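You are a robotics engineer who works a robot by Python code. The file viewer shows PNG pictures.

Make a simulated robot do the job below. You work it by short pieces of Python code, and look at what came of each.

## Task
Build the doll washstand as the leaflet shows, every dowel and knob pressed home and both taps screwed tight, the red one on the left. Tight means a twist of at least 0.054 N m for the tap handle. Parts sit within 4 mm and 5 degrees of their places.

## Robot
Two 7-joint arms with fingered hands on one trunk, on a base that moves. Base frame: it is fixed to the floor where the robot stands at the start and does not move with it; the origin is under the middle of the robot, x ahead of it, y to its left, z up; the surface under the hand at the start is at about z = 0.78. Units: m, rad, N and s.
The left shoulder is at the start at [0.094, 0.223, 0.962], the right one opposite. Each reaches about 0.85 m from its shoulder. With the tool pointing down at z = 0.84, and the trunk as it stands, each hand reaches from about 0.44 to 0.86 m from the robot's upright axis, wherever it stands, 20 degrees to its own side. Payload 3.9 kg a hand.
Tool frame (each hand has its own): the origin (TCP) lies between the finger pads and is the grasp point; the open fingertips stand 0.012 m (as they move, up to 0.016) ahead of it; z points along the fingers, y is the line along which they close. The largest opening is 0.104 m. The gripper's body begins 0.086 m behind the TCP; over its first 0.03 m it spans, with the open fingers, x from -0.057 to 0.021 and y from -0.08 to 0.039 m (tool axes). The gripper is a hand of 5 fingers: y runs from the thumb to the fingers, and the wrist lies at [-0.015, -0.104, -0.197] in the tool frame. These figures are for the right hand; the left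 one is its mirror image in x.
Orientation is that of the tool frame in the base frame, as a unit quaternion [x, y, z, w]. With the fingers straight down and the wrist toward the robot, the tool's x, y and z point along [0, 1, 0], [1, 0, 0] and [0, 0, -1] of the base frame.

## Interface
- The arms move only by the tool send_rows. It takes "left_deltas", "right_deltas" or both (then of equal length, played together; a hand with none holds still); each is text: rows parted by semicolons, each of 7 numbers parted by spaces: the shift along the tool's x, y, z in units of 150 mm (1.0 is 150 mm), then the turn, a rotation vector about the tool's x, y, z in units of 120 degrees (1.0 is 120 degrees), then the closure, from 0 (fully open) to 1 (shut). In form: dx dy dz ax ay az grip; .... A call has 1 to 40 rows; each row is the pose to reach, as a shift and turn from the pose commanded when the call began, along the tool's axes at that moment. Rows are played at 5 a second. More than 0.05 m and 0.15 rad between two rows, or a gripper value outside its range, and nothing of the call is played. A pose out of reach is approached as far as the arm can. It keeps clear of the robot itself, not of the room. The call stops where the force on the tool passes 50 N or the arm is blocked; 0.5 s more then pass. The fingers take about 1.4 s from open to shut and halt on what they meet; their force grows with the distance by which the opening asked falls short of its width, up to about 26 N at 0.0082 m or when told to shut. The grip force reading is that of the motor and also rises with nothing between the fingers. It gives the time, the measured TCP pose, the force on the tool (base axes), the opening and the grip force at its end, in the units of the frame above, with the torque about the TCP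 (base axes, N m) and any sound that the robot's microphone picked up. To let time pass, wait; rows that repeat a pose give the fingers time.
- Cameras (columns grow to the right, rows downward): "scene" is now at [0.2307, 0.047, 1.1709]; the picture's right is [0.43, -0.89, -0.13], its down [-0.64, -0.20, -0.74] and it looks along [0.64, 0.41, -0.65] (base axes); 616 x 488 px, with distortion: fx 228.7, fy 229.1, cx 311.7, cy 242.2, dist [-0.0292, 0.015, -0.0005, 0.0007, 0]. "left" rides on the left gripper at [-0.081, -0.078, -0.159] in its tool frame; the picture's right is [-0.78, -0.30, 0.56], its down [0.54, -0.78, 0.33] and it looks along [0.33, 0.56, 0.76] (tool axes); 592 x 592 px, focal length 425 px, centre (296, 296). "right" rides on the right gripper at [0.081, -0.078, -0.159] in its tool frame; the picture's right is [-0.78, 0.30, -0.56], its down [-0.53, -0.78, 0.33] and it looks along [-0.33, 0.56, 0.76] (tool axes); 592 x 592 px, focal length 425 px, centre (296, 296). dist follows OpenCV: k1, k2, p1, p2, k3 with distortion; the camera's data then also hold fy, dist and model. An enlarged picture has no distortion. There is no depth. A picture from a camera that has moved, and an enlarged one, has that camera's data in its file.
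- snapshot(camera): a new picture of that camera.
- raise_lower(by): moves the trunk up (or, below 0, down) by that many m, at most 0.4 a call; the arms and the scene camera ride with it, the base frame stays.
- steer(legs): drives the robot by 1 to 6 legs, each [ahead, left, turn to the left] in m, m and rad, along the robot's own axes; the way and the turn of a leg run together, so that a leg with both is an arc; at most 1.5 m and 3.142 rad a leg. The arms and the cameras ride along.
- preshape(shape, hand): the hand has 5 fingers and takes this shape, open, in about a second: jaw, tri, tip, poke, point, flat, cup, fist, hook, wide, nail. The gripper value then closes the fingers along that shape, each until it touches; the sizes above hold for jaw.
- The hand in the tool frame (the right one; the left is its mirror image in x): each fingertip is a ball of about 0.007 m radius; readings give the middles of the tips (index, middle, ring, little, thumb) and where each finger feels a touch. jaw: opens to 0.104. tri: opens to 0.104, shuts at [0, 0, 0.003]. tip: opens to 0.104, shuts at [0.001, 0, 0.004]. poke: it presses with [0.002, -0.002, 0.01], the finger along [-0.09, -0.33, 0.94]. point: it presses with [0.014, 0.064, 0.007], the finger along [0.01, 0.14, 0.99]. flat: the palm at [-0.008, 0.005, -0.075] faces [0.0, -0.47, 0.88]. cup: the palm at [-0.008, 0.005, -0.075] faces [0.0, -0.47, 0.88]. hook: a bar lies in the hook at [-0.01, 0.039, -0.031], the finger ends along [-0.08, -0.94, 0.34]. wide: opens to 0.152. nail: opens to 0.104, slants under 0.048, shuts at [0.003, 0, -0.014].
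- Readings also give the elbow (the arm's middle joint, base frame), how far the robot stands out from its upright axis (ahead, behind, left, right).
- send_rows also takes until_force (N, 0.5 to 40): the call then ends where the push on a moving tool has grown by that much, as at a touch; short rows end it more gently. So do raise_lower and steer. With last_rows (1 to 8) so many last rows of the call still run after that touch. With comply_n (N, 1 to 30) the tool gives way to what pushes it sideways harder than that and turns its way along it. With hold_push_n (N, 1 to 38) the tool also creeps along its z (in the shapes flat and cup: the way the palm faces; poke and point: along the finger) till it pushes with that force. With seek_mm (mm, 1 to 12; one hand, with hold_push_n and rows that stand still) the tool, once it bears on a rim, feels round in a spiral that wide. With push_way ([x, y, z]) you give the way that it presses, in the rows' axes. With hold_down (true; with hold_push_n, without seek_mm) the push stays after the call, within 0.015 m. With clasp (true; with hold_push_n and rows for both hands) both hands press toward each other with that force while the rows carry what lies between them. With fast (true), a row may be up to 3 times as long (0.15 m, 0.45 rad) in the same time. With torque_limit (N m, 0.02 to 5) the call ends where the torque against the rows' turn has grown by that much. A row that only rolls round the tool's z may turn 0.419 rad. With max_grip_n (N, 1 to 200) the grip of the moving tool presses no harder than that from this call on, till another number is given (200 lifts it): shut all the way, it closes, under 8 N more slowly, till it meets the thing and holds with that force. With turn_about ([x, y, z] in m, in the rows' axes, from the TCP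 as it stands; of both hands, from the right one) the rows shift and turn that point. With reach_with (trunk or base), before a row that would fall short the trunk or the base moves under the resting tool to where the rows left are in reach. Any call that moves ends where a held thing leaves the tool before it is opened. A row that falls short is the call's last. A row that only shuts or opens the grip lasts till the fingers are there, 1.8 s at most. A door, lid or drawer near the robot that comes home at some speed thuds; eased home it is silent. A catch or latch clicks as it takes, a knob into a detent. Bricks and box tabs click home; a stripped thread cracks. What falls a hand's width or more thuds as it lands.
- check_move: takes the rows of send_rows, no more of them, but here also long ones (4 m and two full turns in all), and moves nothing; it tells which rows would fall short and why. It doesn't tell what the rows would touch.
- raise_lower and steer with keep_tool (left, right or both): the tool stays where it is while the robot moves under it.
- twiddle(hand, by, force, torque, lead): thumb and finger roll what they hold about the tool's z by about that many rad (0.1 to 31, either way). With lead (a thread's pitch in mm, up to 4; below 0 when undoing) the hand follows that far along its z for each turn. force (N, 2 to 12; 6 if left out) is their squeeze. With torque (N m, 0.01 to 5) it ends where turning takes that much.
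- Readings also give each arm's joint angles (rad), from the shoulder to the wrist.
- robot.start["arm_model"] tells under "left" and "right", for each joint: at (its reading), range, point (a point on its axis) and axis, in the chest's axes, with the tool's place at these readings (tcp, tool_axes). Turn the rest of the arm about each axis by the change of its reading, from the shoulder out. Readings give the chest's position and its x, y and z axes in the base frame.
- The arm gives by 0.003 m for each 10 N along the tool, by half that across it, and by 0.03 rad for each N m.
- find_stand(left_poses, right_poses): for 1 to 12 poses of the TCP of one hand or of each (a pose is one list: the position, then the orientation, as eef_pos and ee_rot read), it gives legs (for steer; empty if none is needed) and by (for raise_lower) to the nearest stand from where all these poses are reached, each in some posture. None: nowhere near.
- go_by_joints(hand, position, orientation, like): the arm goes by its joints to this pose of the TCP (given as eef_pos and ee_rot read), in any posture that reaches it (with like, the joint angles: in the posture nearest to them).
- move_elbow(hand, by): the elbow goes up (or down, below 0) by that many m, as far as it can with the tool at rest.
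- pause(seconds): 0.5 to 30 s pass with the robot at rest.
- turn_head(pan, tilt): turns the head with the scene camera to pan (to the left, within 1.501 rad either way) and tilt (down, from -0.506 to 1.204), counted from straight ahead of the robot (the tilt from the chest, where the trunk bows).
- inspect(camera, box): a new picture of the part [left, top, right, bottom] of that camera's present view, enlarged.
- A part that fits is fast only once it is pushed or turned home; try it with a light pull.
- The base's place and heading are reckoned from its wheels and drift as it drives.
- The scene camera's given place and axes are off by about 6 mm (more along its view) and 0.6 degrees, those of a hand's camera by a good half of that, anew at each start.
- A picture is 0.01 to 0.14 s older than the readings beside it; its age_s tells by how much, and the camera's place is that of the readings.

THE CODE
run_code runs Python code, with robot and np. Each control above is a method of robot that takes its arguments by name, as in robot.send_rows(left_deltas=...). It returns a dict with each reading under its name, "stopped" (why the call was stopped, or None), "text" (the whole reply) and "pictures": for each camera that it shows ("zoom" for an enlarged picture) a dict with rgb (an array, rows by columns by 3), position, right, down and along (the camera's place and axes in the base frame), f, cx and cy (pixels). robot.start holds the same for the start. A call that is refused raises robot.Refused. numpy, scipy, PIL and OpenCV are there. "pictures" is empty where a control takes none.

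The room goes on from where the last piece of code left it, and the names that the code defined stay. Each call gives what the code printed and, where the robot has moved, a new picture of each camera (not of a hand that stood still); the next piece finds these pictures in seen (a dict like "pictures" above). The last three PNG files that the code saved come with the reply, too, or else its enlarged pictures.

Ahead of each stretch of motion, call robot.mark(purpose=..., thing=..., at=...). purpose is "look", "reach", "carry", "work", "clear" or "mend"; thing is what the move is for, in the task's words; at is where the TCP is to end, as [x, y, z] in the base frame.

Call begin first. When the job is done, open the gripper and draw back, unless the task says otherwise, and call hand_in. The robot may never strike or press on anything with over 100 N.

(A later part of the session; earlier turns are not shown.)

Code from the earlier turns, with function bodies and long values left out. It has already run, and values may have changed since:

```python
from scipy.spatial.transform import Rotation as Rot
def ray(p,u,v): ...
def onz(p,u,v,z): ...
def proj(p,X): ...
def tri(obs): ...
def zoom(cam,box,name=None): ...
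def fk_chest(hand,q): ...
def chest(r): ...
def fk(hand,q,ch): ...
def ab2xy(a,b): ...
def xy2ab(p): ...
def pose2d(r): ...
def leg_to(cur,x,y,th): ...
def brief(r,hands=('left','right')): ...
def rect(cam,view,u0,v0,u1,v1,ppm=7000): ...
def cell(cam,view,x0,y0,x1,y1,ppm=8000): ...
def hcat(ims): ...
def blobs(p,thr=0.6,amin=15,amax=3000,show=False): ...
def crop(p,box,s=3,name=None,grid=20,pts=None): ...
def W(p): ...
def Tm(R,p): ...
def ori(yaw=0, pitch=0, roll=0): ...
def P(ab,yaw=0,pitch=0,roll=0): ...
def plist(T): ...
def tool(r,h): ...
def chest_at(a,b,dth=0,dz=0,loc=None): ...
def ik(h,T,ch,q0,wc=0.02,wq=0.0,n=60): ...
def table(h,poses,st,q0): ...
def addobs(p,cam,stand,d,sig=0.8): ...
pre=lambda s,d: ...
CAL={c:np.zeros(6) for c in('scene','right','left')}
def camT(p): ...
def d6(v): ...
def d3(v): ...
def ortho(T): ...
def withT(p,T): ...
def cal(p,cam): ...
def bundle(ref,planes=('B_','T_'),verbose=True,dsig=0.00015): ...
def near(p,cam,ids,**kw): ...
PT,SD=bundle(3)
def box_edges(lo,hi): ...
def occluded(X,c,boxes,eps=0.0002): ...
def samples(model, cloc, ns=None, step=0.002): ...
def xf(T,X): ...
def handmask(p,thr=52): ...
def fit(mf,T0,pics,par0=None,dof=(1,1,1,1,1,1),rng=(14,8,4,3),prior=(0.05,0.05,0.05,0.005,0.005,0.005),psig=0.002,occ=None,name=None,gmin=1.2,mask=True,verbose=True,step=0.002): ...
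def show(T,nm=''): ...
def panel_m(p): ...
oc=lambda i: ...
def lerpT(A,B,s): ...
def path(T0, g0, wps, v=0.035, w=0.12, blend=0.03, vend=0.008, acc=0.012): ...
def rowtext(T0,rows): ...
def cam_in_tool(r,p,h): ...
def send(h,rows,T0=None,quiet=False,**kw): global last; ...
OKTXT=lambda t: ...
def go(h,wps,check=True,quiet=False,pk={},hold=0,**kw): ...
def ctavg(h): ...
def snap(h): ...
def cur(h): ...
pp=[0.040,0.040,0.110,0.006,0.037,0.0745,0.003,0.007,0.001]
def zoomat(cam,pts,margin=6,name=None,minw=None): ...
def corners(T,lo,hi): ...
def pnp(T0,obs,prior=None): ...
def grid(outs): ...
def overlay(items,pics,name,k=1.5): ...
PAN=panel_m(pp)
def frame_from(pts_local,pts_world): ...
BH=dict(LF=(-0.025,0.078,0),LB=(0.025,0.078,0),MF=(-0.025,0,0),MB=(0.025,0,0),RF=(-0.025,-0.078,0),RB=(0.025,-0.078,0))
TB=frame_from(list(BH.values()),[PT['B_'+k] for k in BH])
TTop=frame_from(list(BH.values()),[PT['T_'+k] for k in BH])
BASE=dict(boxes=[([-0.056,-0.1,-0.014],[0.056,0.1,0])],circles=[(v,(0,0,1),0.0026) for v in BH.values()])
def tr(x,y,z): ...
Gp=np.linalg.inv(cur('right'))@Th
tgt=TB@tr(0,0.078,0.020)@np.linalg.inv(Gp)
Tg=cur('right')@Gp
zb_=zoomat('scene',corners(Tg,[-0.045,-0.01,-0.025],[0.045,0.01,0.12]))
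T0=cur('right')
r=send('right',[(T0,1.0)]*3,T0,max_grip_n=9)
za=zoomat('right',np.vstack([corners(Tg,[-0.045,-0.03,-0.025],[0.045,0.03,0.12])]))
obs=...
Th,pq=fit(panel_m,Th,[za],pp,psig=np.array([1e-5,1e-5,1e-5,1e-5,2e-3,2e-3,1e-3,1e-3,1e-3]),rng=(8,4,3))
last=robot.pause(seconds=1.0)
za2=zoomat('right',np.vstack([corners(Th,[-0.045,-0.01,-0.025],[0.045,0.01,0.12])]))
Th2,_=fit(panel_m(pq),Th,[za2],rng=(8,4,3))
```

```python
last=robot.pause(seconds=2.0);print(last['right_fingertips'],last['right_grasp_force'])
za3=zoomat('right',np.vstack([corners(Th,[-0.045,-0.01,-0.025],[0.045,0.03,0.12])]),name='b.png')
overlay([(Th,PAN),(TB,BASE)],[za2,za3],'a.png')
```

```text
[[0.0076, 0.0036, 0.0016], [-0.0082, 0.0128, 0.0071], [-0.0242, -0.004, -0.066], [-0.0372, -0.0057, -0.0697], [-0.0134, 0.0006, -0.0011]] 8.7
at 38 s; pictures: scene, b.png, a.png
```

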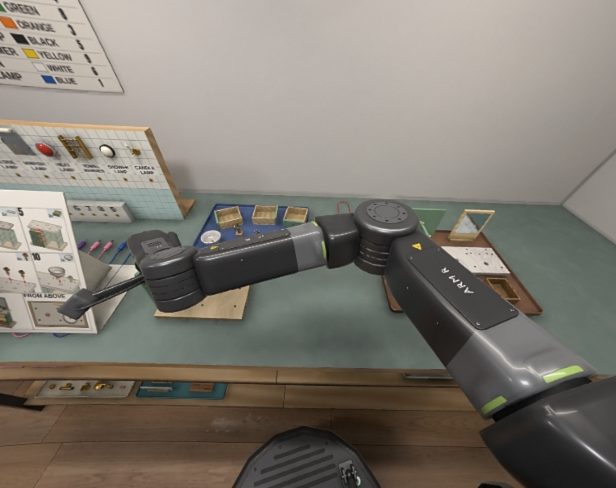

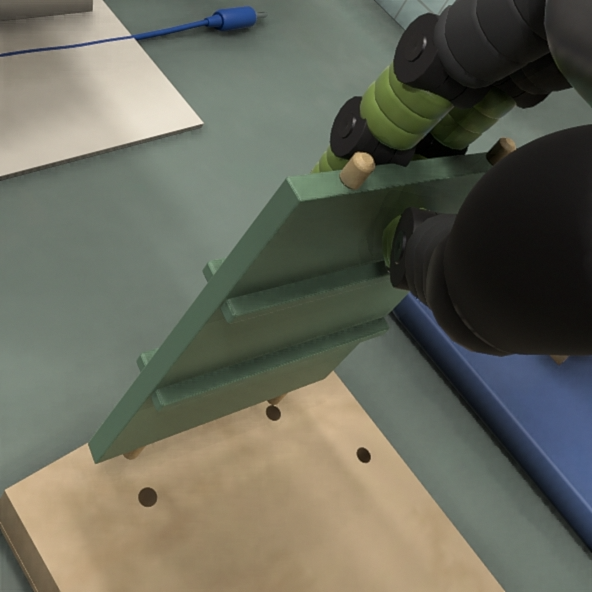

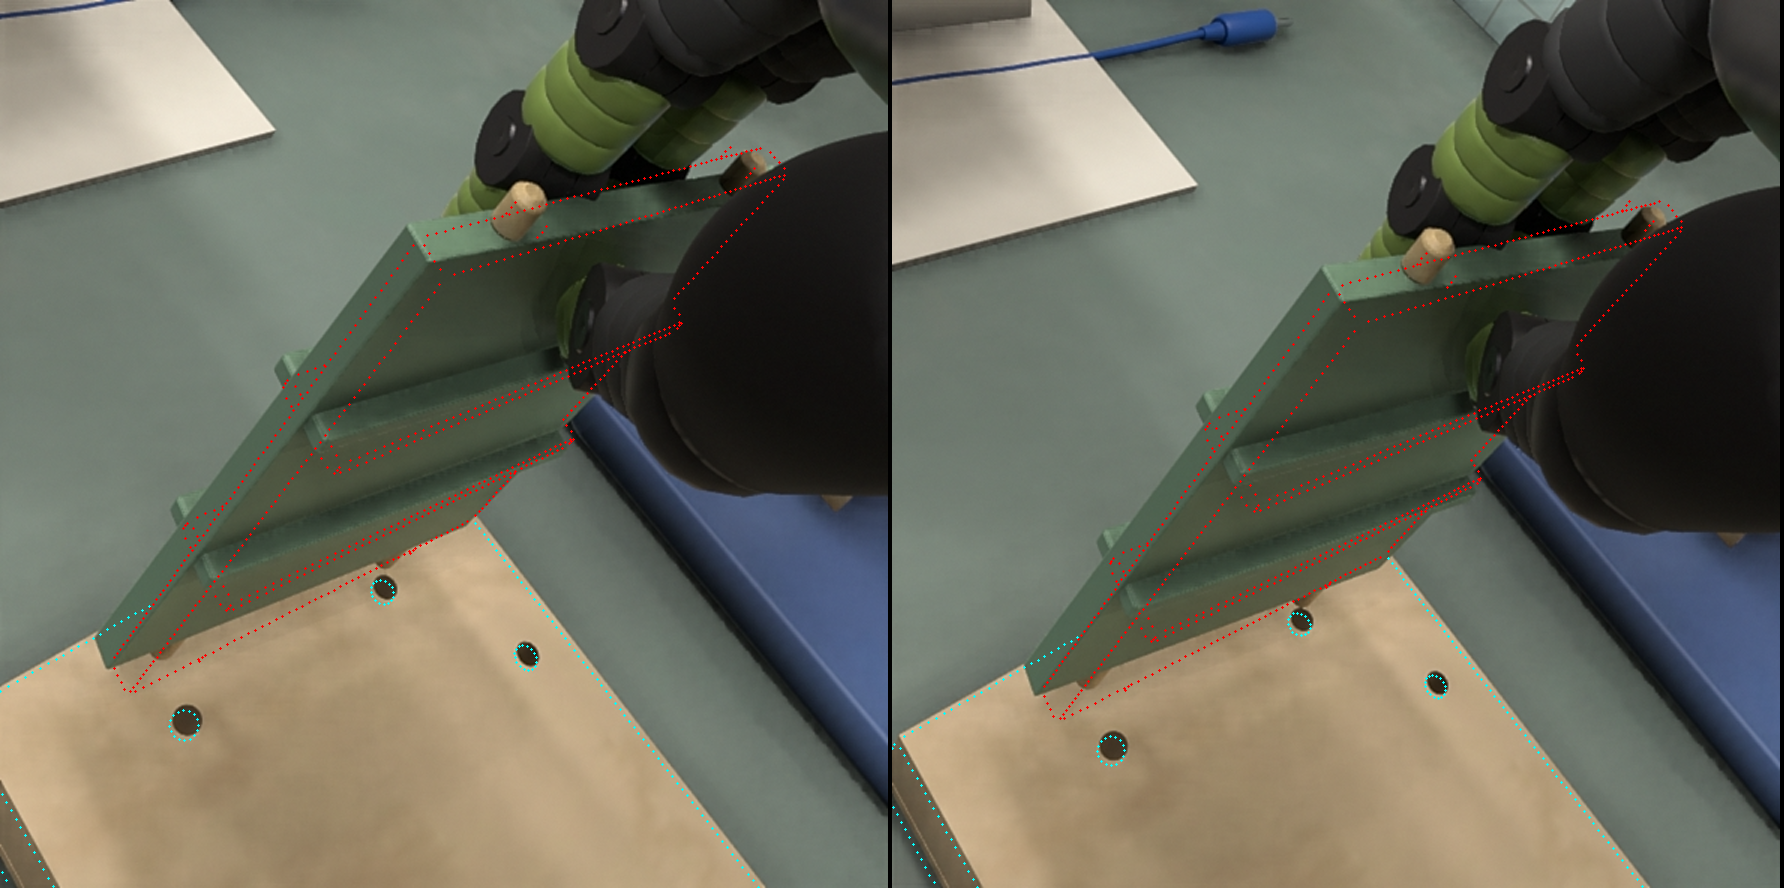

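```python
def panel_m2(dl=0.008):
    e=0.0001
    return dict(boxes=[([-0.04+e,-0.003+e,0+e],[0.04-e,0.003-e,0.11-e])],occ=[([-0.0395,-0.0072,r-0.0042],[0.0402,0.0072,r+0.0008]) for r in(0.038,0.076)],
      cyls=[([s*0.025,0,0.1105],[s*0.025,0,0.115],0.0025) for s in(-1,1)]+[([s*0.025,0,-0.0005],[s*0.025,0,-dl+0.0015],0.0025) for s in(-1,1)])
PAN=panel_m2()
obs=[(za3,[-0.04,-0.003,0.11],(299,202)),(za3,[-0.04,0.003,0.11],(288,177)),(za3,[-0.04,-0.003,0],(96,463)),(za3,[-0.04,0.003,0],(88,444)),(za3,[-0.025,0,0.117],(363,162)),(za3,[0.025,0,0.117],(508,145)),(za3,[0.04,-0.003,0],(327,377))]
Th=pnp(Th,obs);show(Th)
Th,_=fit(PAN,Th,[za3],rng=(5,3,2),step=0.001);show(Th)
zd=zoomat('right',corners(Th,[-0.042,-0.004,-0.025],[0.042,0.004,0.02]))
Th,_=fit(PAN,Th,[za3,zd],rng=(5,3),step=0.001);show(Th)
TBl,_=fit(BASE,TB,[za3,zd],dof=(0,0,1,1,1,0),rng=(6,3),occ=[(Th,PAN)]);show(TBl,'base')
DW=dict(circles=[([s*0.025,0,-d],(0,0,1),r_) for s in(-1,1) for d,r_ in((0.007,0.0017),(0.006,0.0025))],occ=PAN['boxes'])
overlay([(Th,PAN),(TBl,BASE),(Th,DW)],[za3,zd],'a.png')
```

```text
pnp res [ 0.3  0.7 -2.7  1.1  0.6  0.8  0.8 -2.1  2.4 -1.2 -0.  -1.  -1.6  1.7]
 ab [0.4821 0.6165 0.8148] rpy [  3.36   2.05 -10.33]
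fit n [438] med [0.36] moved [-0.4  2.1  1.6 -1.  -0.3  1. ] sd [1.02 1.46 0.85 0.23 0.1  0.34] par []
 ab [0.4811 0.6163 0.8158] rpy [  3.34   2.17 -10.23]
fit n [448, 290] med [0.31, 0.42] moved [-1.6  0.8  0.3  0.2  0.  -0.3] sd [0.71 1.04 0.54 0.15 0.07 0.24] par []
 ab [0.4813 0.6163 0.8155] rpy [  3.25   2.21 -10.21]
fit n [125, 73] med [0.66, 0.62] moved [ 0.   0.  -2.3  1.   0.5  0. ] sd [0.   0.   1.1  0.09 0.04 0.  ] par []
base ab [0.4846 0.5327 0.7952] rpy [ 0.    0.   -0.48]
at 38 s; pictures: a.png
```

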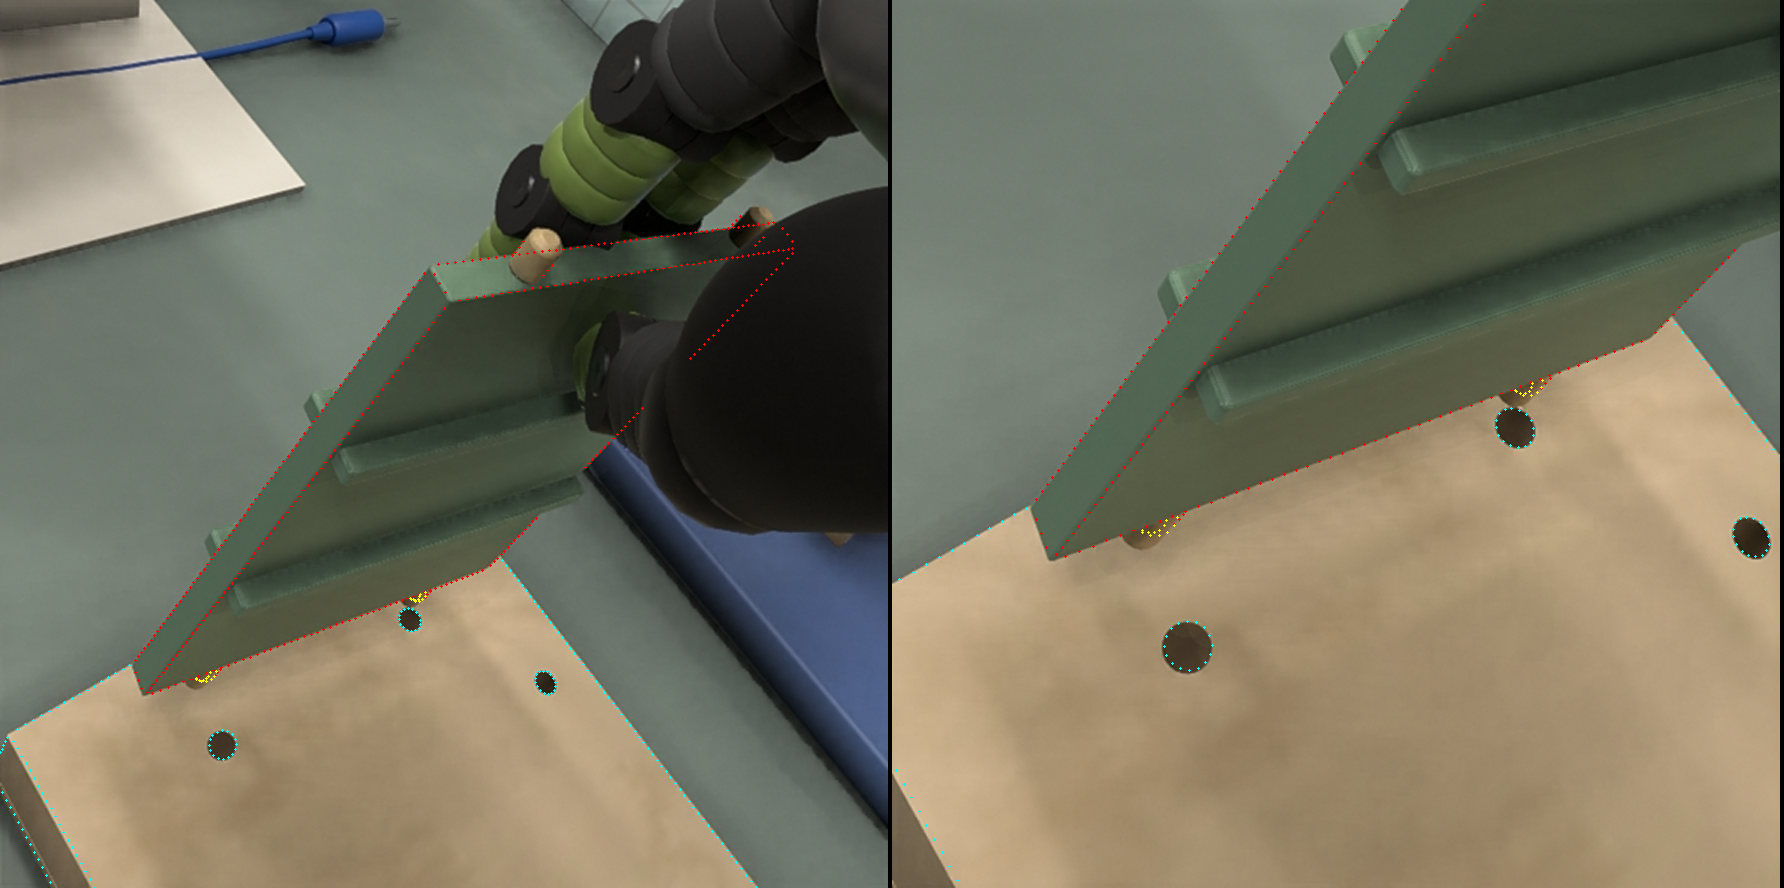

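```python
def holes(cam,ids,stand=3,add=True,margin=12,sig=0.7,thr=0.62):
    z=zoomat(cam,[PT[k] for k in ids],margin=margin)
    raw=withT(z,camT(z)@np.linalg.inv(d6(CAL[cam])))
    o=near(raw,cam,ids,thr=thr,amax=6000)
    if add:addobs(raw,cam,stand,o,sig)
    return z
zz=holes('right',['B_LF','B_LB','B_BL','B_MB'])
def recal(p,old,cam): return cal(withT(p,camT(p)@np.linalg.inv(d6(old[cam]))),cam)
old={k:v.copy() for k,v in CAL.items()}
PT,SD=bundle(3)
za3,zd=recal(za3,old,'right'),recal(zd,old,'right')
TB=frame_from(list(BH.values()),[PT['B_'+k] for k in BH]);show(TB,'base');print(SD['B_LF'])
PAN=panel_m2(0.010)
Th,_=fit(PAN,Th,[za3,zd],rng=(8,5,3),step=0.001);show(Th)
TBl,_=fit(BASE,TB,[za3,zd],dof=(0,0,1,1,1,0),rng=(6,3),occ=[(Th,PAN)]);show(TBl,'base')
DW=dict(circles=[([s*0.025,0,-d],(0,0,1),r_) for s in(-1,1) for d,r_ in((0.010,0.0015),(0.009,0.0025))],occ=PAN['boxes'])
zt=zoomat('right',corners(Th,[-0.03,-0.004,-0.012],[0.03,0.004,0.0]))
overlay([(Th,PAN),(TBl,BASE),(Th,DW)],[zt],'a.png',k=2)
```

```text
B_LF [ 44.9 337.7] [ 3.4 -5.8]
B_LB [269.  187.7] [ 3.5 -5. ]
B_BL [430.1 262.9] [ 3.5 -4.7]
B_MB [553.  577.3] [ 4.1 -6.7]
scene [-2.0151  4.7539  8.1603  0.0383 -2.0642 -0.3372] sd [1.6156 1.1355 0.9413 0.6977 1.2434 0.7204]
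right [-2.1562  3.7115 -3.268   0.8373 -0.207   2.2415] sd [0.9664 0.96   0.9265 0.7508 0.7675 0.6951]
left [-2.3942 -2.645  -5.8875 -0.3195  1.247  -4.604 ] sd [2.6154 2.7584 2.0466 1.3558 1.3201 1.074 ]
drift {0: array([-0.0003, -0.0016,  0.0013]), 2: array([-0.0012,  0.003 ,  0.0021])}
rms [0.21, 0.23, 0.27, 0.25, 0.26, 0.22, 0.14, 0.43, 0.26, 0.24, 0.28, 0.37, 0.18, 0.38, 0.28, 0.11, 0.31, 0.31, 0.33]
view dev [0.3963 1.0312 0.9664 0.2268 0.1107 0.1462]
base ab [0.4839 0.5322 0.7961] rpy [ 0.    0.   -0.38]
[0.0005 0.0005 0.0011]
fit n [452, 294] med [0.31, 0.44] moved [ 0.9  0.4 -0.5 -0.1 -0.3  0.4] sd [0.72 1.05 0.54 0.16 0.07 0.25] par []
 ab [0.4811 0.616  0.8159] rpy [  3.3    2.23 -10.24]
fit n [125, 73] med [0.51, 0.59] moved [ 0.   0.  -1.5  0.2  0.1  0. ] sd [0.   0.   1.01 0.09 0.04 0.  ] par []
base ab [0.4841 0.5323 0.7961] rpy [ 0.    0.   -0.47]
at 38 s; pictures: a.png
```

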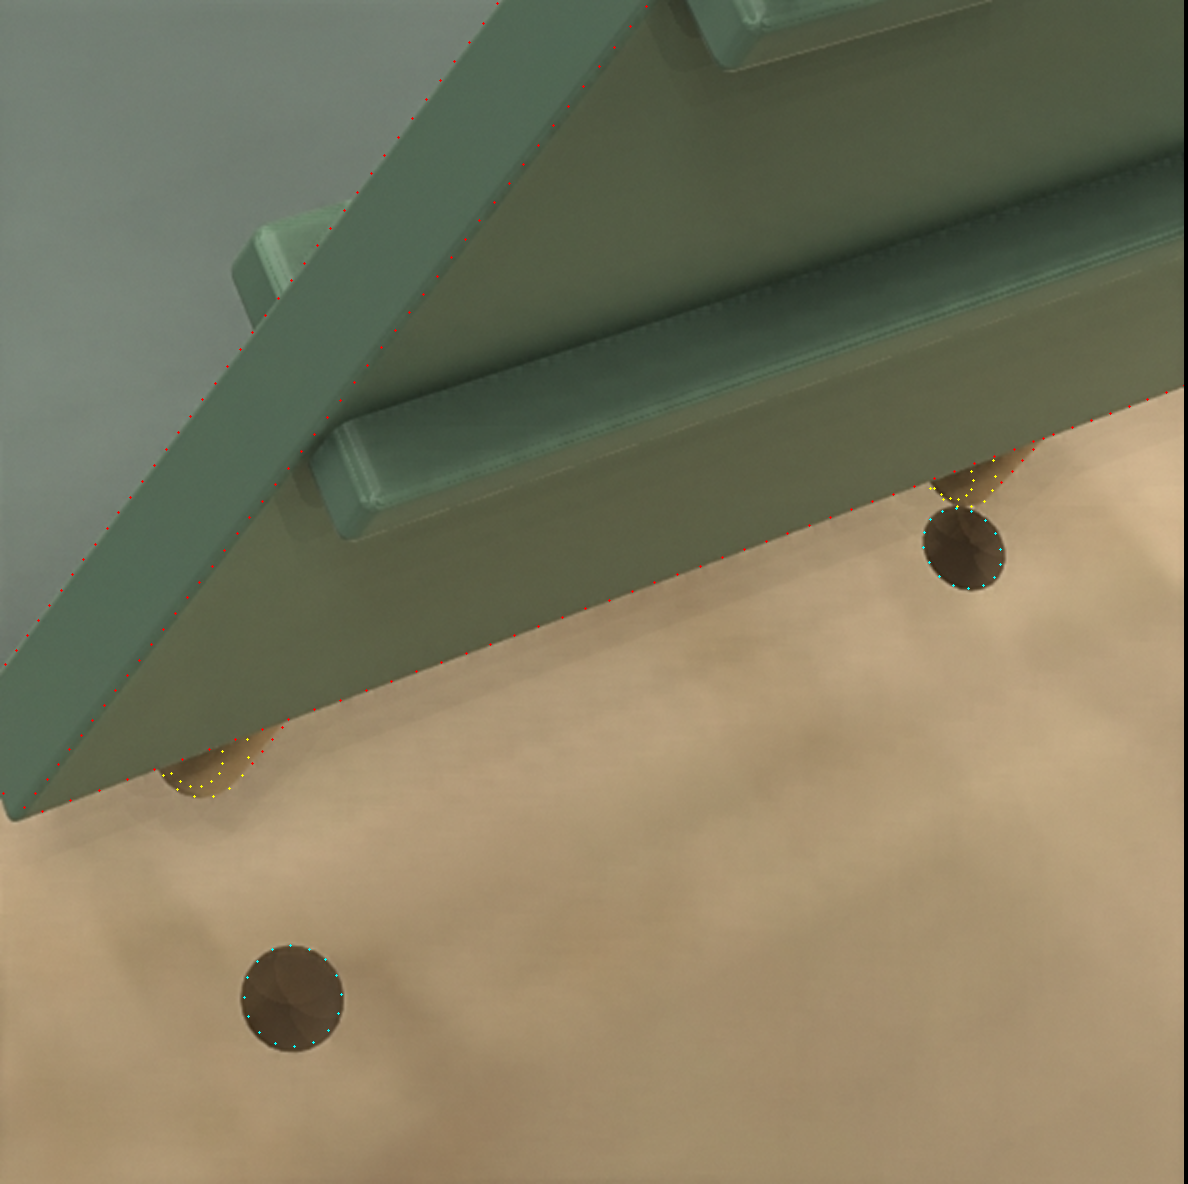

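```python
BASE['circles']=[(v,(0,0,1),0.00275) for v in BH.values()]
def rel(Ta,Tb,nm='rel'):
    D=np.linalg.inv(Ta)@Tb;print(nm,'mm',(D[:3,3]*1000).round(2),'deg',Rot.from_matrix(D[:3,:3]).as_euler('xyz',degrees=True).round(2));return D
Gp=np.linalg.inv(cur('right'))@Th
tgt=TBl@tr(0,0.078,0.0135)@np.linalg.inv(Gp)
robot.mark(purpose='carry',thing='side panel',at=list(map(float,(tr(0,0,-0.0135)@tgt)[:3,3])))
r=go('right',[(tgt,1)],pk=dict(w=0.06));print(r['right_fingertips'])
def meas_panel(yb,h='right',name='a.png',rng=(10,6,3,2),others=()):
    global Gp,TBl
    Tg=cur(h)@Gp
    z1=zoomat(h,corners(Tg,[-0.043,-0.005,-0.02],[0.043,0.005,0.12]));z2=zoomat(h,corners(Tg,[-0.042,-0.004,-0.025],[0.042,0.004,0.02]))
    Th,_=fit(PAN,Tg,[z1,z2],rng=rng,step=0.001)
    TBl,_=fit(BASE,TB,[z1,z2],dof=(0,0,1,1,1,0),rng=(6,3),occ=[(Th,PAN)]+list(others),step=0.001)
    Gp=np.linalg.inv(cur(h))@Th;rel(TBl@tr(0,yb,0),Th,'panel in its place');overlay([(Th,PAN),(TBl,BASE),(Th,DW)],[z1,z2],name);return Th
Th=meas_panel(0.078)
```

```text
t 39.6 stopped: None base [-0.0297, 0.2692, 0.512]
right pos [0.3077, 0.7088, 0.9028] ab [0.4735 0.6106 0.9028] q [0.221, 0.948, 0.227, -0.021] F [0.6, -0.3, 0.3] M [-0.01, 0.03, 0.0] open 0.0002 gf 9.0 j [1.628, 0.054, -1.618, 1.651, 0.482, -0.958, 1.419]
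  > right_touch: [[0.0044, -0.001, 0.0], [-0.0106, 0.0104, 0.0063], -, -, [-0.0131, 0.0045, 0.0008]]
  > right joints allow a turn about the tool's z of: [1.571, -1.745]
   rows 5 err mm [-2.7 -1.1 -1.1] mrad [3. 5. 3.]
[[0.0076, 0.0036, 0.0016], [-0.0082, 0.0128, 0.0071], [-0.0242, -0.004, -0.066], [-0.0372, -0.0057, -0.0697], [-0.0157, 0.0015, -0.0011]]
fit n [448, 293] med [0.25, 0.35] moved [-5.5 -1.3 -1.5 -0.1 -1.   0.2] sd [0.65 1.   0.51 0.13 0.06 0.22] par []
fit n [97, 52] med [0.17, 0.26] moved [ 0.   0.   0.5 -0.1 -0.8  0. ] sd [0.   0.   1.77 0.17 0.06 0.  ] par []
panel in its place mm [-2.91 -1.15 12.54] deg [-0.27  0.27 -0.19]
at 40 s; pictures: scene, right, a.png
```

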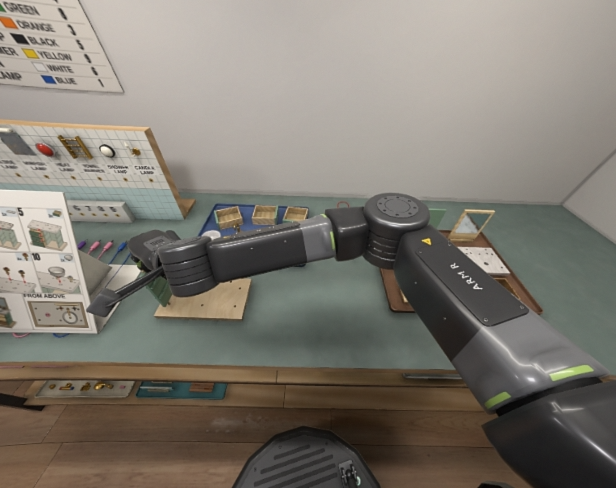

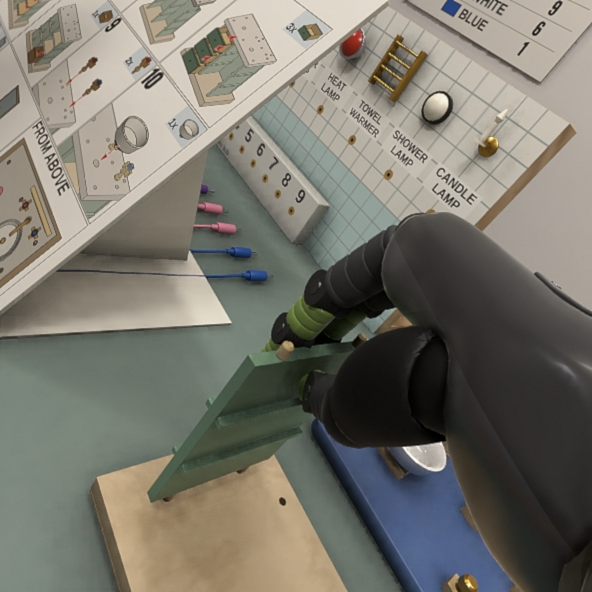

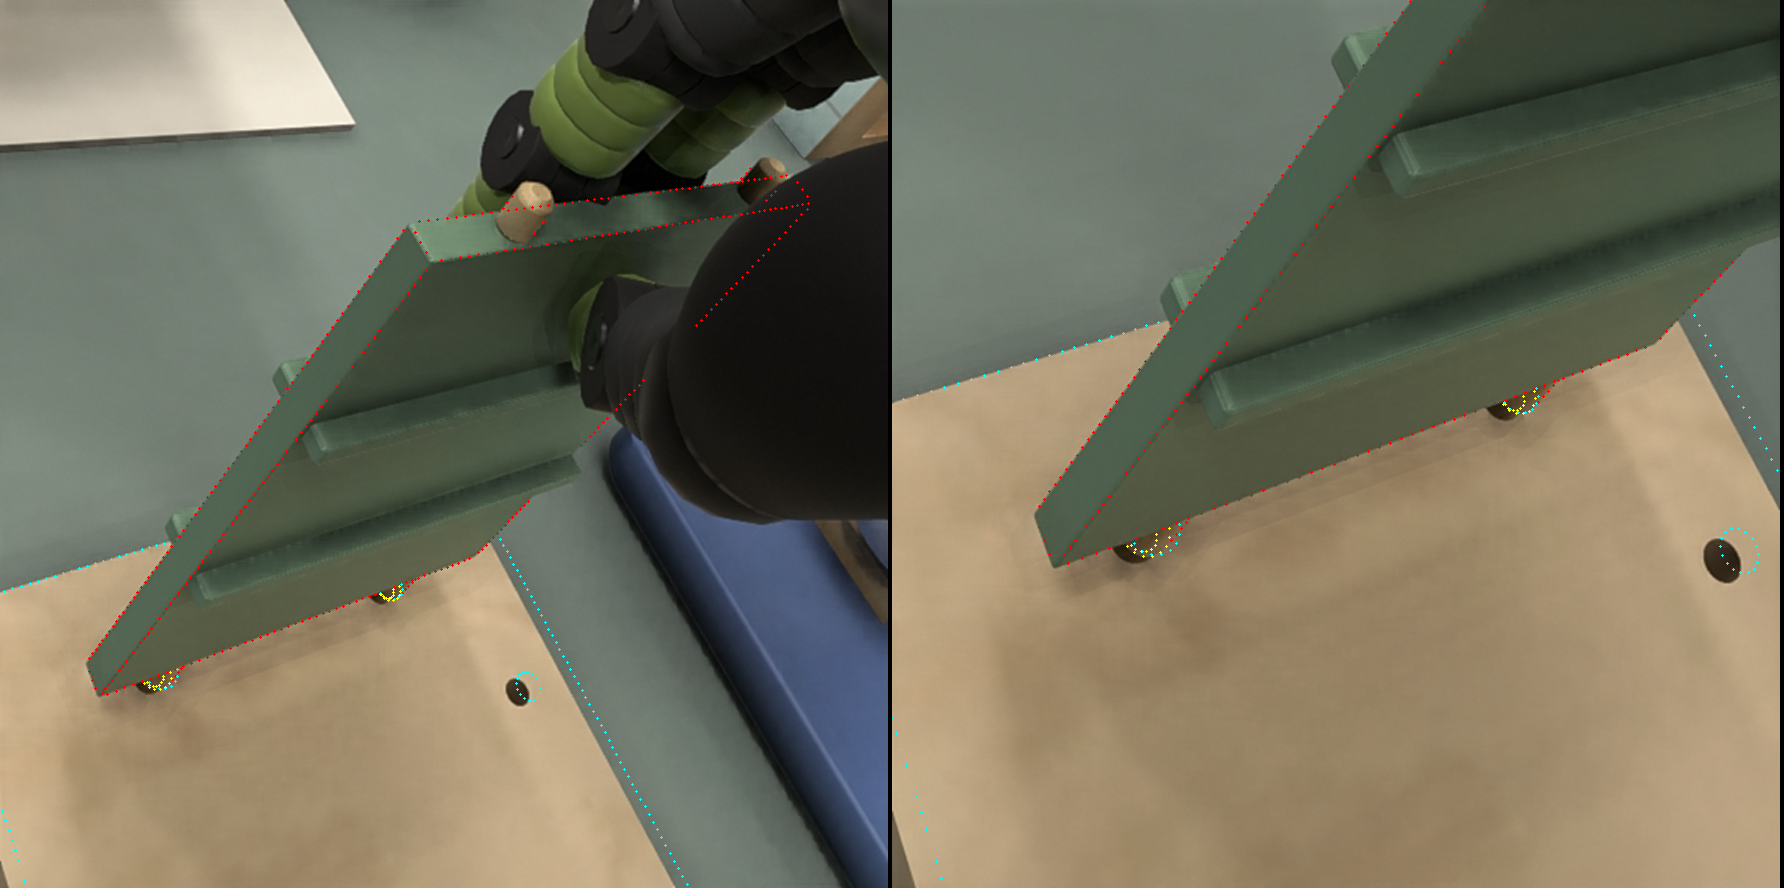

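```python
show(cur('right'),'cam tool');show(tool(last,'right'),'eef');show(tgt,'tgt')
zw=zoomat('right',corners(TB,[-0.056,-0.02,-0.014],[0.056,0.1,0.0]))
show(camT(zw),'cam')
T1,_=fit(BASE,TB@tr(-0.002,0,0),[zw],dof=(0,0,1,1,1,0),rng=(12,6,3),occ=[(Th,PAN)],step=0.001);rel(TB,T1,'base by hand cam')
zs_=zoomat('scene',corners(TB,[-0.056,-0.1,-0.014],[0.056,0.1,0.0]))
T2,_=fit(BASE,TB,[zs_],dof=(0,0,1,1,1,0),rng=(12,6,3),occ=[(Th,PAN)],step=0.001);rel(TB,T2,'base by scene cam')
overlay([(T1,BASE),(Th,PAN)],[zw,zs_],'a.png')
print(last['chest position'],last['robot x, y, heading'])
```

```text
cam tool ab [0.4731 0.6098 0.9018] rpy [154.98  -8.06 141.28]
eef ab [0.4735 0.6106 0.9028] rpy [154.82  -8.06 141.23]
tgt ab [0.4757 0.6109 0.9029] rpy [154.79  -7.76 141.3 ]
cam ab [0.3383 0.543  1.0225] rpy [-125.56  -31.25  -36.6 ]
fit n [282] med [0.61] moved [ 0.   0.  -7.3 -1.1 -1.   0. ] sd [0.   0.   1.06 0.07 0.05 0.  ] par []
base by hand cam mm [-3.11 -1.    0.  ] deg [ 0.    0.   -0.42]
fit n [782] med [0.5] moved [0.  0.  0.3 0.7 0.3 0. ] sd [0.   0.   0.55 0.05 0.03 0.  ] par []
base by scene cam mm [0.75 0.27 0.  ] deg [0.   0.   0.02]
[-0.0238, 0.275, 1.0805] [-0.0297, 0.2692, 0.512]
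at 40 s; pictures: a.png
```

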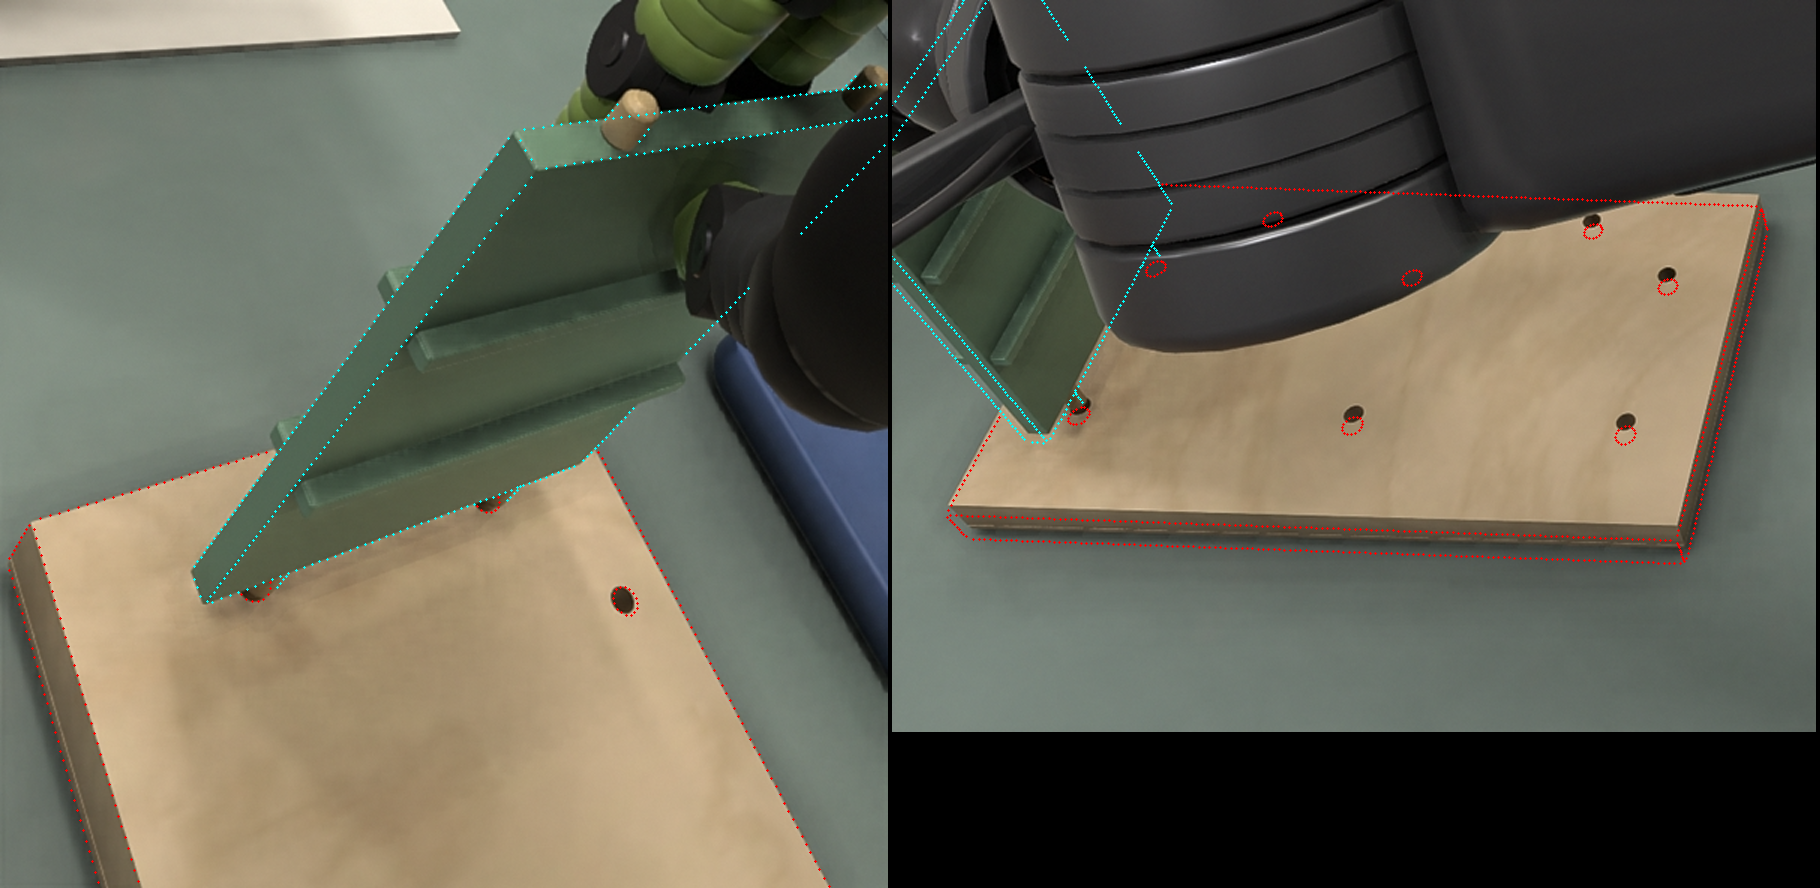

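```python
def merge(items,Tref):
    # all static items are square to the base: merge into one model in Tref's frame
    out=dict(boxes=[],occ=[],cyls=[],circles=[],lines=[])
    for T,m in items:
        D=np.linalg.inv(Tref)@T;o=D[:3,3];R=D[:3,:3]
        for k in('boxes','occ'):
            for lo,hi in m.get(k,[]):
                a,b=R@np.array(lo)+o,R@np.array(hi)+o;out[k].append((np.minimum(a,b),np.maximum(a,b)))
        out['cyls']+=[(R@np.array(a)+o,R@np.array(b)+o,r_) for a,b,r_ in m.get('cyls',[])]
        out['lines']+=[(R@np.array(a)+o,R@np.array(b)+o) for a,b in m.get('lines',[])]
        out['circles']+=[(R@np.array(c)+o,R@np.array(ax),r_) for c,ax,r_ in m.get('circles',[])]
    return out
def loc(pics,model,T=None,occ=None,rng=(20,10,5,3),init=None,prior=(0.001,0.001,0.001,0.0007,0.0007,0.0005),verbose=True):
    T=TB if T is None else T
    T1,_=fit(model,T if init is None else init,pics,rng=rng,prior=prior,occ=occ,step=0.0015,verbose=verbose)
    C=T@np.linalg.inv(T1)
    return [withT(p,C@camT(p)) for p in pics],C
BASE=dict(boxes=[([-0.056,-0.1,-0.014],[0.056,0.1,0])],circles=[(v,(0,0,1),0.00275) for v in BH.values()])
BASET=dict(lines=[((-0.056,-0.1,0),(0.056,-0.1,0)),((-0.056,0.1,0),(0.056,0.1,0)),((-0.056,-0.1,0),(-0.056,0.1,0)),((0.056,-0.1,0),(0.056,0.1,0))],occ=BASE['boxes'],circles=BASE['circles'])
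Tg=cur('right')@Gp
z1=zoomat('right',corners(Tg,[-0.043,-0.005,-0.02],[0.043,0.005,0.12]));z2=zoomat('right',corners(Tg,[-0.042,-0.004,-0.025],[0.042,0.004,0.02]))
(zw_,z1_,z2_),C=loc([zw,z1,z2],BASET,occ=[(Tg,PAN)]);print(C)
zs2=zoomat('scene',corners(Tg,[-0.05,-0.02,-0.03],[0.04,0.03,0.07]))
(zs1_,zs2_),Cs=loc([zs_,zs2],BASET,occ=[(C@Tg,PAN)],rng=(8,5,3))
Th,_=fit(PAN,C@Tg,[z1_,z2_],rng=(5,3),step=0.001);rel(TB@tr(0,0.078,0),Th,'hand cam only')
Th,_=fit(PAN,C@Tg,[z1_,z2_,zs2_],rng=(5,3),step=0.001);rel(TB@tr(0,0.078,0),Th,'both')
overlay([(Th,PAN),(TB,BASET),(Th,DW)],[z2_,zs2_],'a.png')
```

```text
fit n [155, 98, 71] med [0.09, 0.1, 0.25] moved [ 0.1  5.2 -0.4 -2.5 -0.7 -0.4] sd [0.91 2.16 0.96 0.13 0.11 0.28] par []
[[ 1.     -0.0004 -0.005   0.0065]
 [ 0.0004  1.     -0.0012  0.0021]
 [ 0.005   0.0012  1.     -0.002 ]
 [ 0.      0.      0.      1.    ]]
fit n [309, 130] med [0.09, 0.17] moved [-0.3 -2.4  0.3  0.4  0.1  0.2] sd [1.03 2.15 0.63 0.14 0.12 0.26] par []
fit n [446, 291] med [0.22, 0.31] moved [ 0.3 -0.3 -0.1 -0.   0.  -0. ] sd [0.63 0.98 0.49 0.12 0.06 0.21] par []
hand cam only mm [-0.66 -1.23 12.93] deg [-0.26 -0.04 -0.15]
fit n [445, 291, 266] med [0.26, 0.45, 0.25] moved [ 1.4 -0.9  0.2 -0.3 -0.1  0.3] sd [0.38 0.7  0.45 0.05 0.03 0.09] par []
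both mm [-0.92 -1.33 13.26] deg [-0.2  -0.08 -0.14]
at 40 s; pictures: a.png
```

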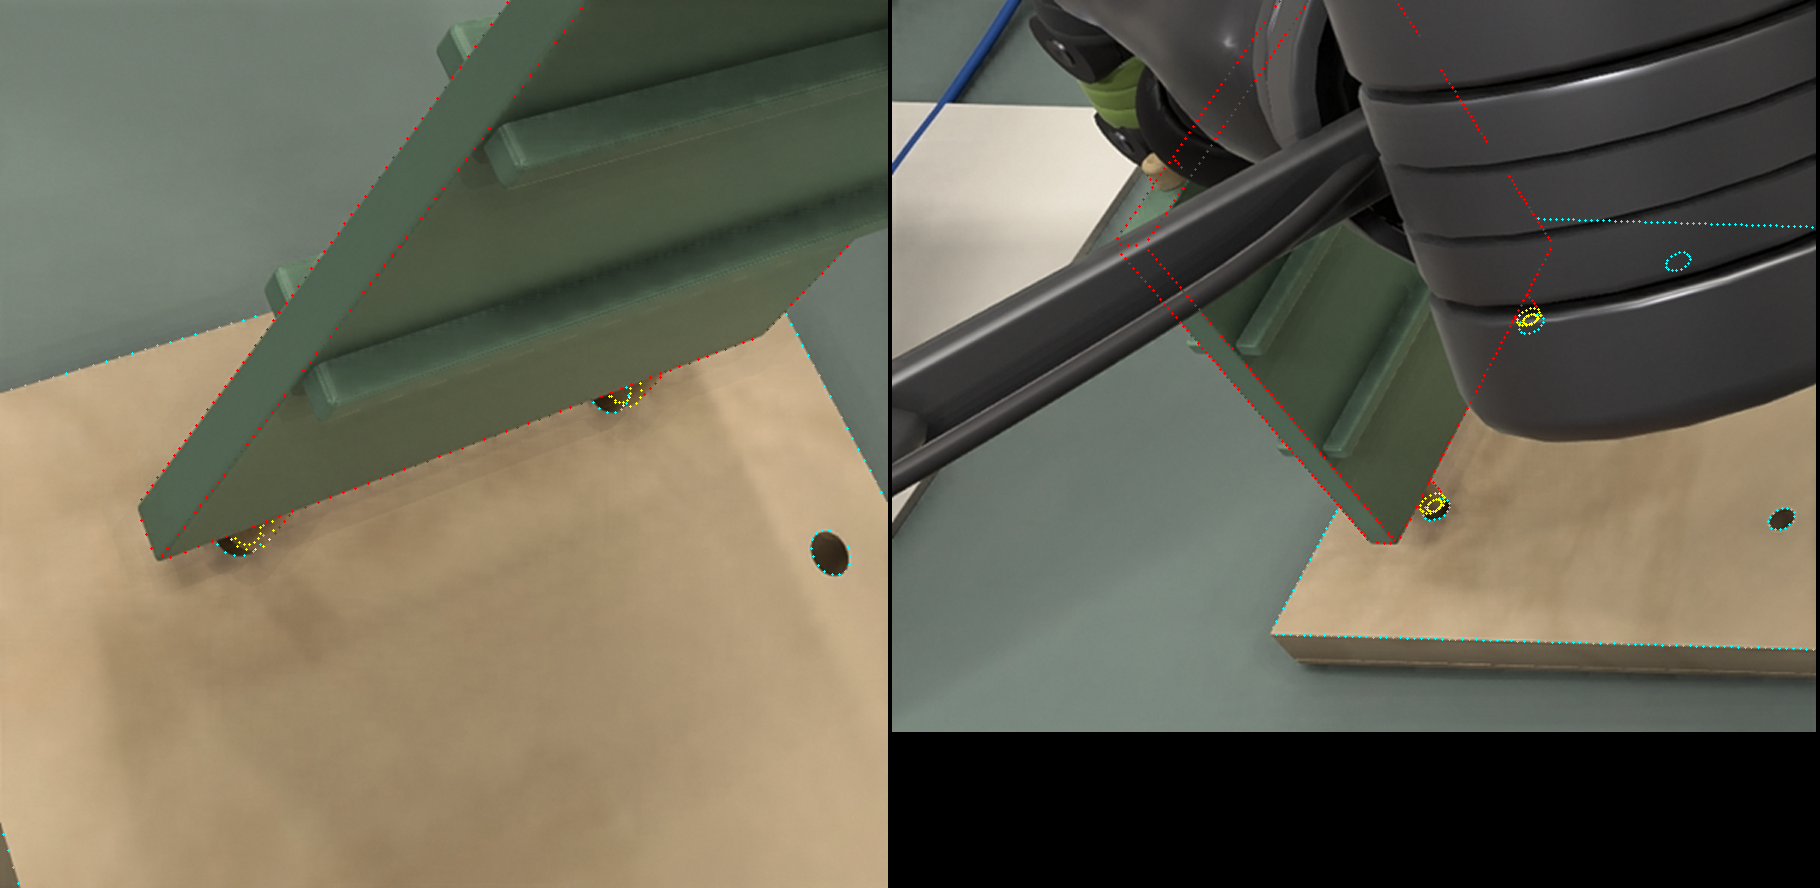

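```python
def shift(T,d): 
    T=T.copy();T[:3,3]=T[:3,3]+W(d);return T
def line(T0,T1,g,step=0.002):
    n=max(1,int(np.ceil(np.linalg.norm(T1[:3,3]-T0[:3,3])/step-1e-6)));return [(lerpT(T0,T1,(i+1)/n),g) for i in range(n)]
T0=cur('right');Gp=np.linalg.inv(C@T0)@Th@tr(0.0001,0,-0.0001)
Ci=np.linalg.inv(C)
at=lambda z:Ci@TB@tr(0,0.078,z)@np.linalg.inv(Gp)
rows=[(at(0.012),1)]*2+line(at(0.012),at(-0.001),1,0.0015)
robot.mark(purpose='work',thing='side panel',at=list(map(float,at(0)[:3,3])))
r=send('right',rows,T0,until_force=5);print(r['right_fingertips'])
def meas2(model,Tplace,h='right',name='a.png',static=None,box=None,low=None,rng=(12,7,4,3),G=None,scene=True,extra=()):
    static=static or BASET;G=Gp if G is None else G
    Tc=cur(h);Tg=Tc@G
    zw=zoomat(h,corners(Tplace,[-0.056,-0.09,-0.014],[0.056,0.03,0.0]))
    z1=zoomat(h,corners(Tg,*box));z2=zoomat(h,corners(Tg,*low))
    (zw,z1,z2),C=loc([zw,z1,z2],static,occ=[(Tg,model)])
    pics=[z1,z2];Tg=C@Tg
    Th,_=fit(model,Tg,pics,rng=rng,step=0.001,occ=[(TB,static)]);rel(Tplace,Th,'hand cam')
    if scene:
        zs_=zoomat('scene',corners(TB,[-0.056,-0.1,-0.014],[0.056,0.1,0.0]));zs2=zoomat('scene',corners(Tg,*box))
        (zs_,zs2),Cs=loc([zs_,zs2],static,occ=[(Th,model)],rng=(10,5,3));pics.append(zs2)
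        Th,_=fit(model,Th,pics,rng=(6,4,3),step=0.001,occ=[(TB,static)]);rel(Tplace,Th,'both')
    overlay([(Th,model),(TB,static)]+[(Th,e) for e in extra],pics[-2:],name)
    return Th,C,np.linalg.inv(C@Tc)@Th
PB=([-0.043,-0.005,-0.02],[0.043,0.005,0.12]);PL=([-0.042,-0.004,-0.02],[0.042,0.004,0.02])
Th,C,G2=meas2(PAN,TB@tr(0,0.078,0),box=PB,low=PL)
```

```text
t 42.4 stopped: stopped in row 11 (right hand): the force on the tool changed by as much as was asked; the commanded pose now lies on the row's line, as far along as the tool got base [-0.0297, 0.2692, 0.512]
right pos [0.3074, 0.7099, 0.8933] ab [0.4735 0.6118 0.8933] q [0.221, 0.949, 0.226, -0.02] F [-0.3, 0.3, 0.6] M [-0.01, 0.02, 0.02] open 0.0002 gf 9.2 j [1.62, 0.047, -1.63, 1.637, 0.466, -0.946, 1.429]
  > right_touch: [[0.0054, -0.0011, 0.0002], [-0.0113, 0.0103, 0.005], -, -, [-0.0121, 0.0049, 0.0014]]
  > right joints allow a turn about the tool's z of: [1.571, -1.745]
  > stopped in row 11 (right hand): the force on the tool changed by as much as was asked; the commanded pose now lies on the row's line, as far along as the tool got
[[0.0082, 0.0033, 0.0019], [-0.0082, 0.0128, 0.0071], [-0.0242, -0.004, -0.066], [-0.0372, -0.0057, -0.0697], [-0.0157, 0.0015, -0.0011]]
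fit n [151, 104, 56] med [0.08, 0.11, 0.28] moved [ 0.4 -0.  -1.2 -1.   0.6 -0.5] sd [1.34 0.93 1.08 0.1  0.07 0.15] par []
fit n [437, 287] med [0.22, 0.38] moved [-6.4 -4.3  2.5  0.6 -0.3 -0. ] sd [0.65 1.01 0.53 0.13 0.07 0.22] par []
hand cam mm [0.28 0.29 4.56] deg [-0.63 -0.22  0.02]
fit n [282, 129] med [0.05, 0.08] moved [-0.1 -0.2  0.1  0.3  0.2  0.2] sd [0.86 1.03 0.56 0.13 0.12 0.26] par []
fit n [437, 288, 312] med [0.26, 0.52, 0.26] moved [ 2.  -2.2  0.5 -0.4 -0.2  0.8] sd [0.39 0.71 0.47 0.05 0.03 0.09] par []
both mm [-0.14  0.09  5.32] deg [-0.52 -0.35  0.04]
at 42 s; pictures: scene, right, a.png
```

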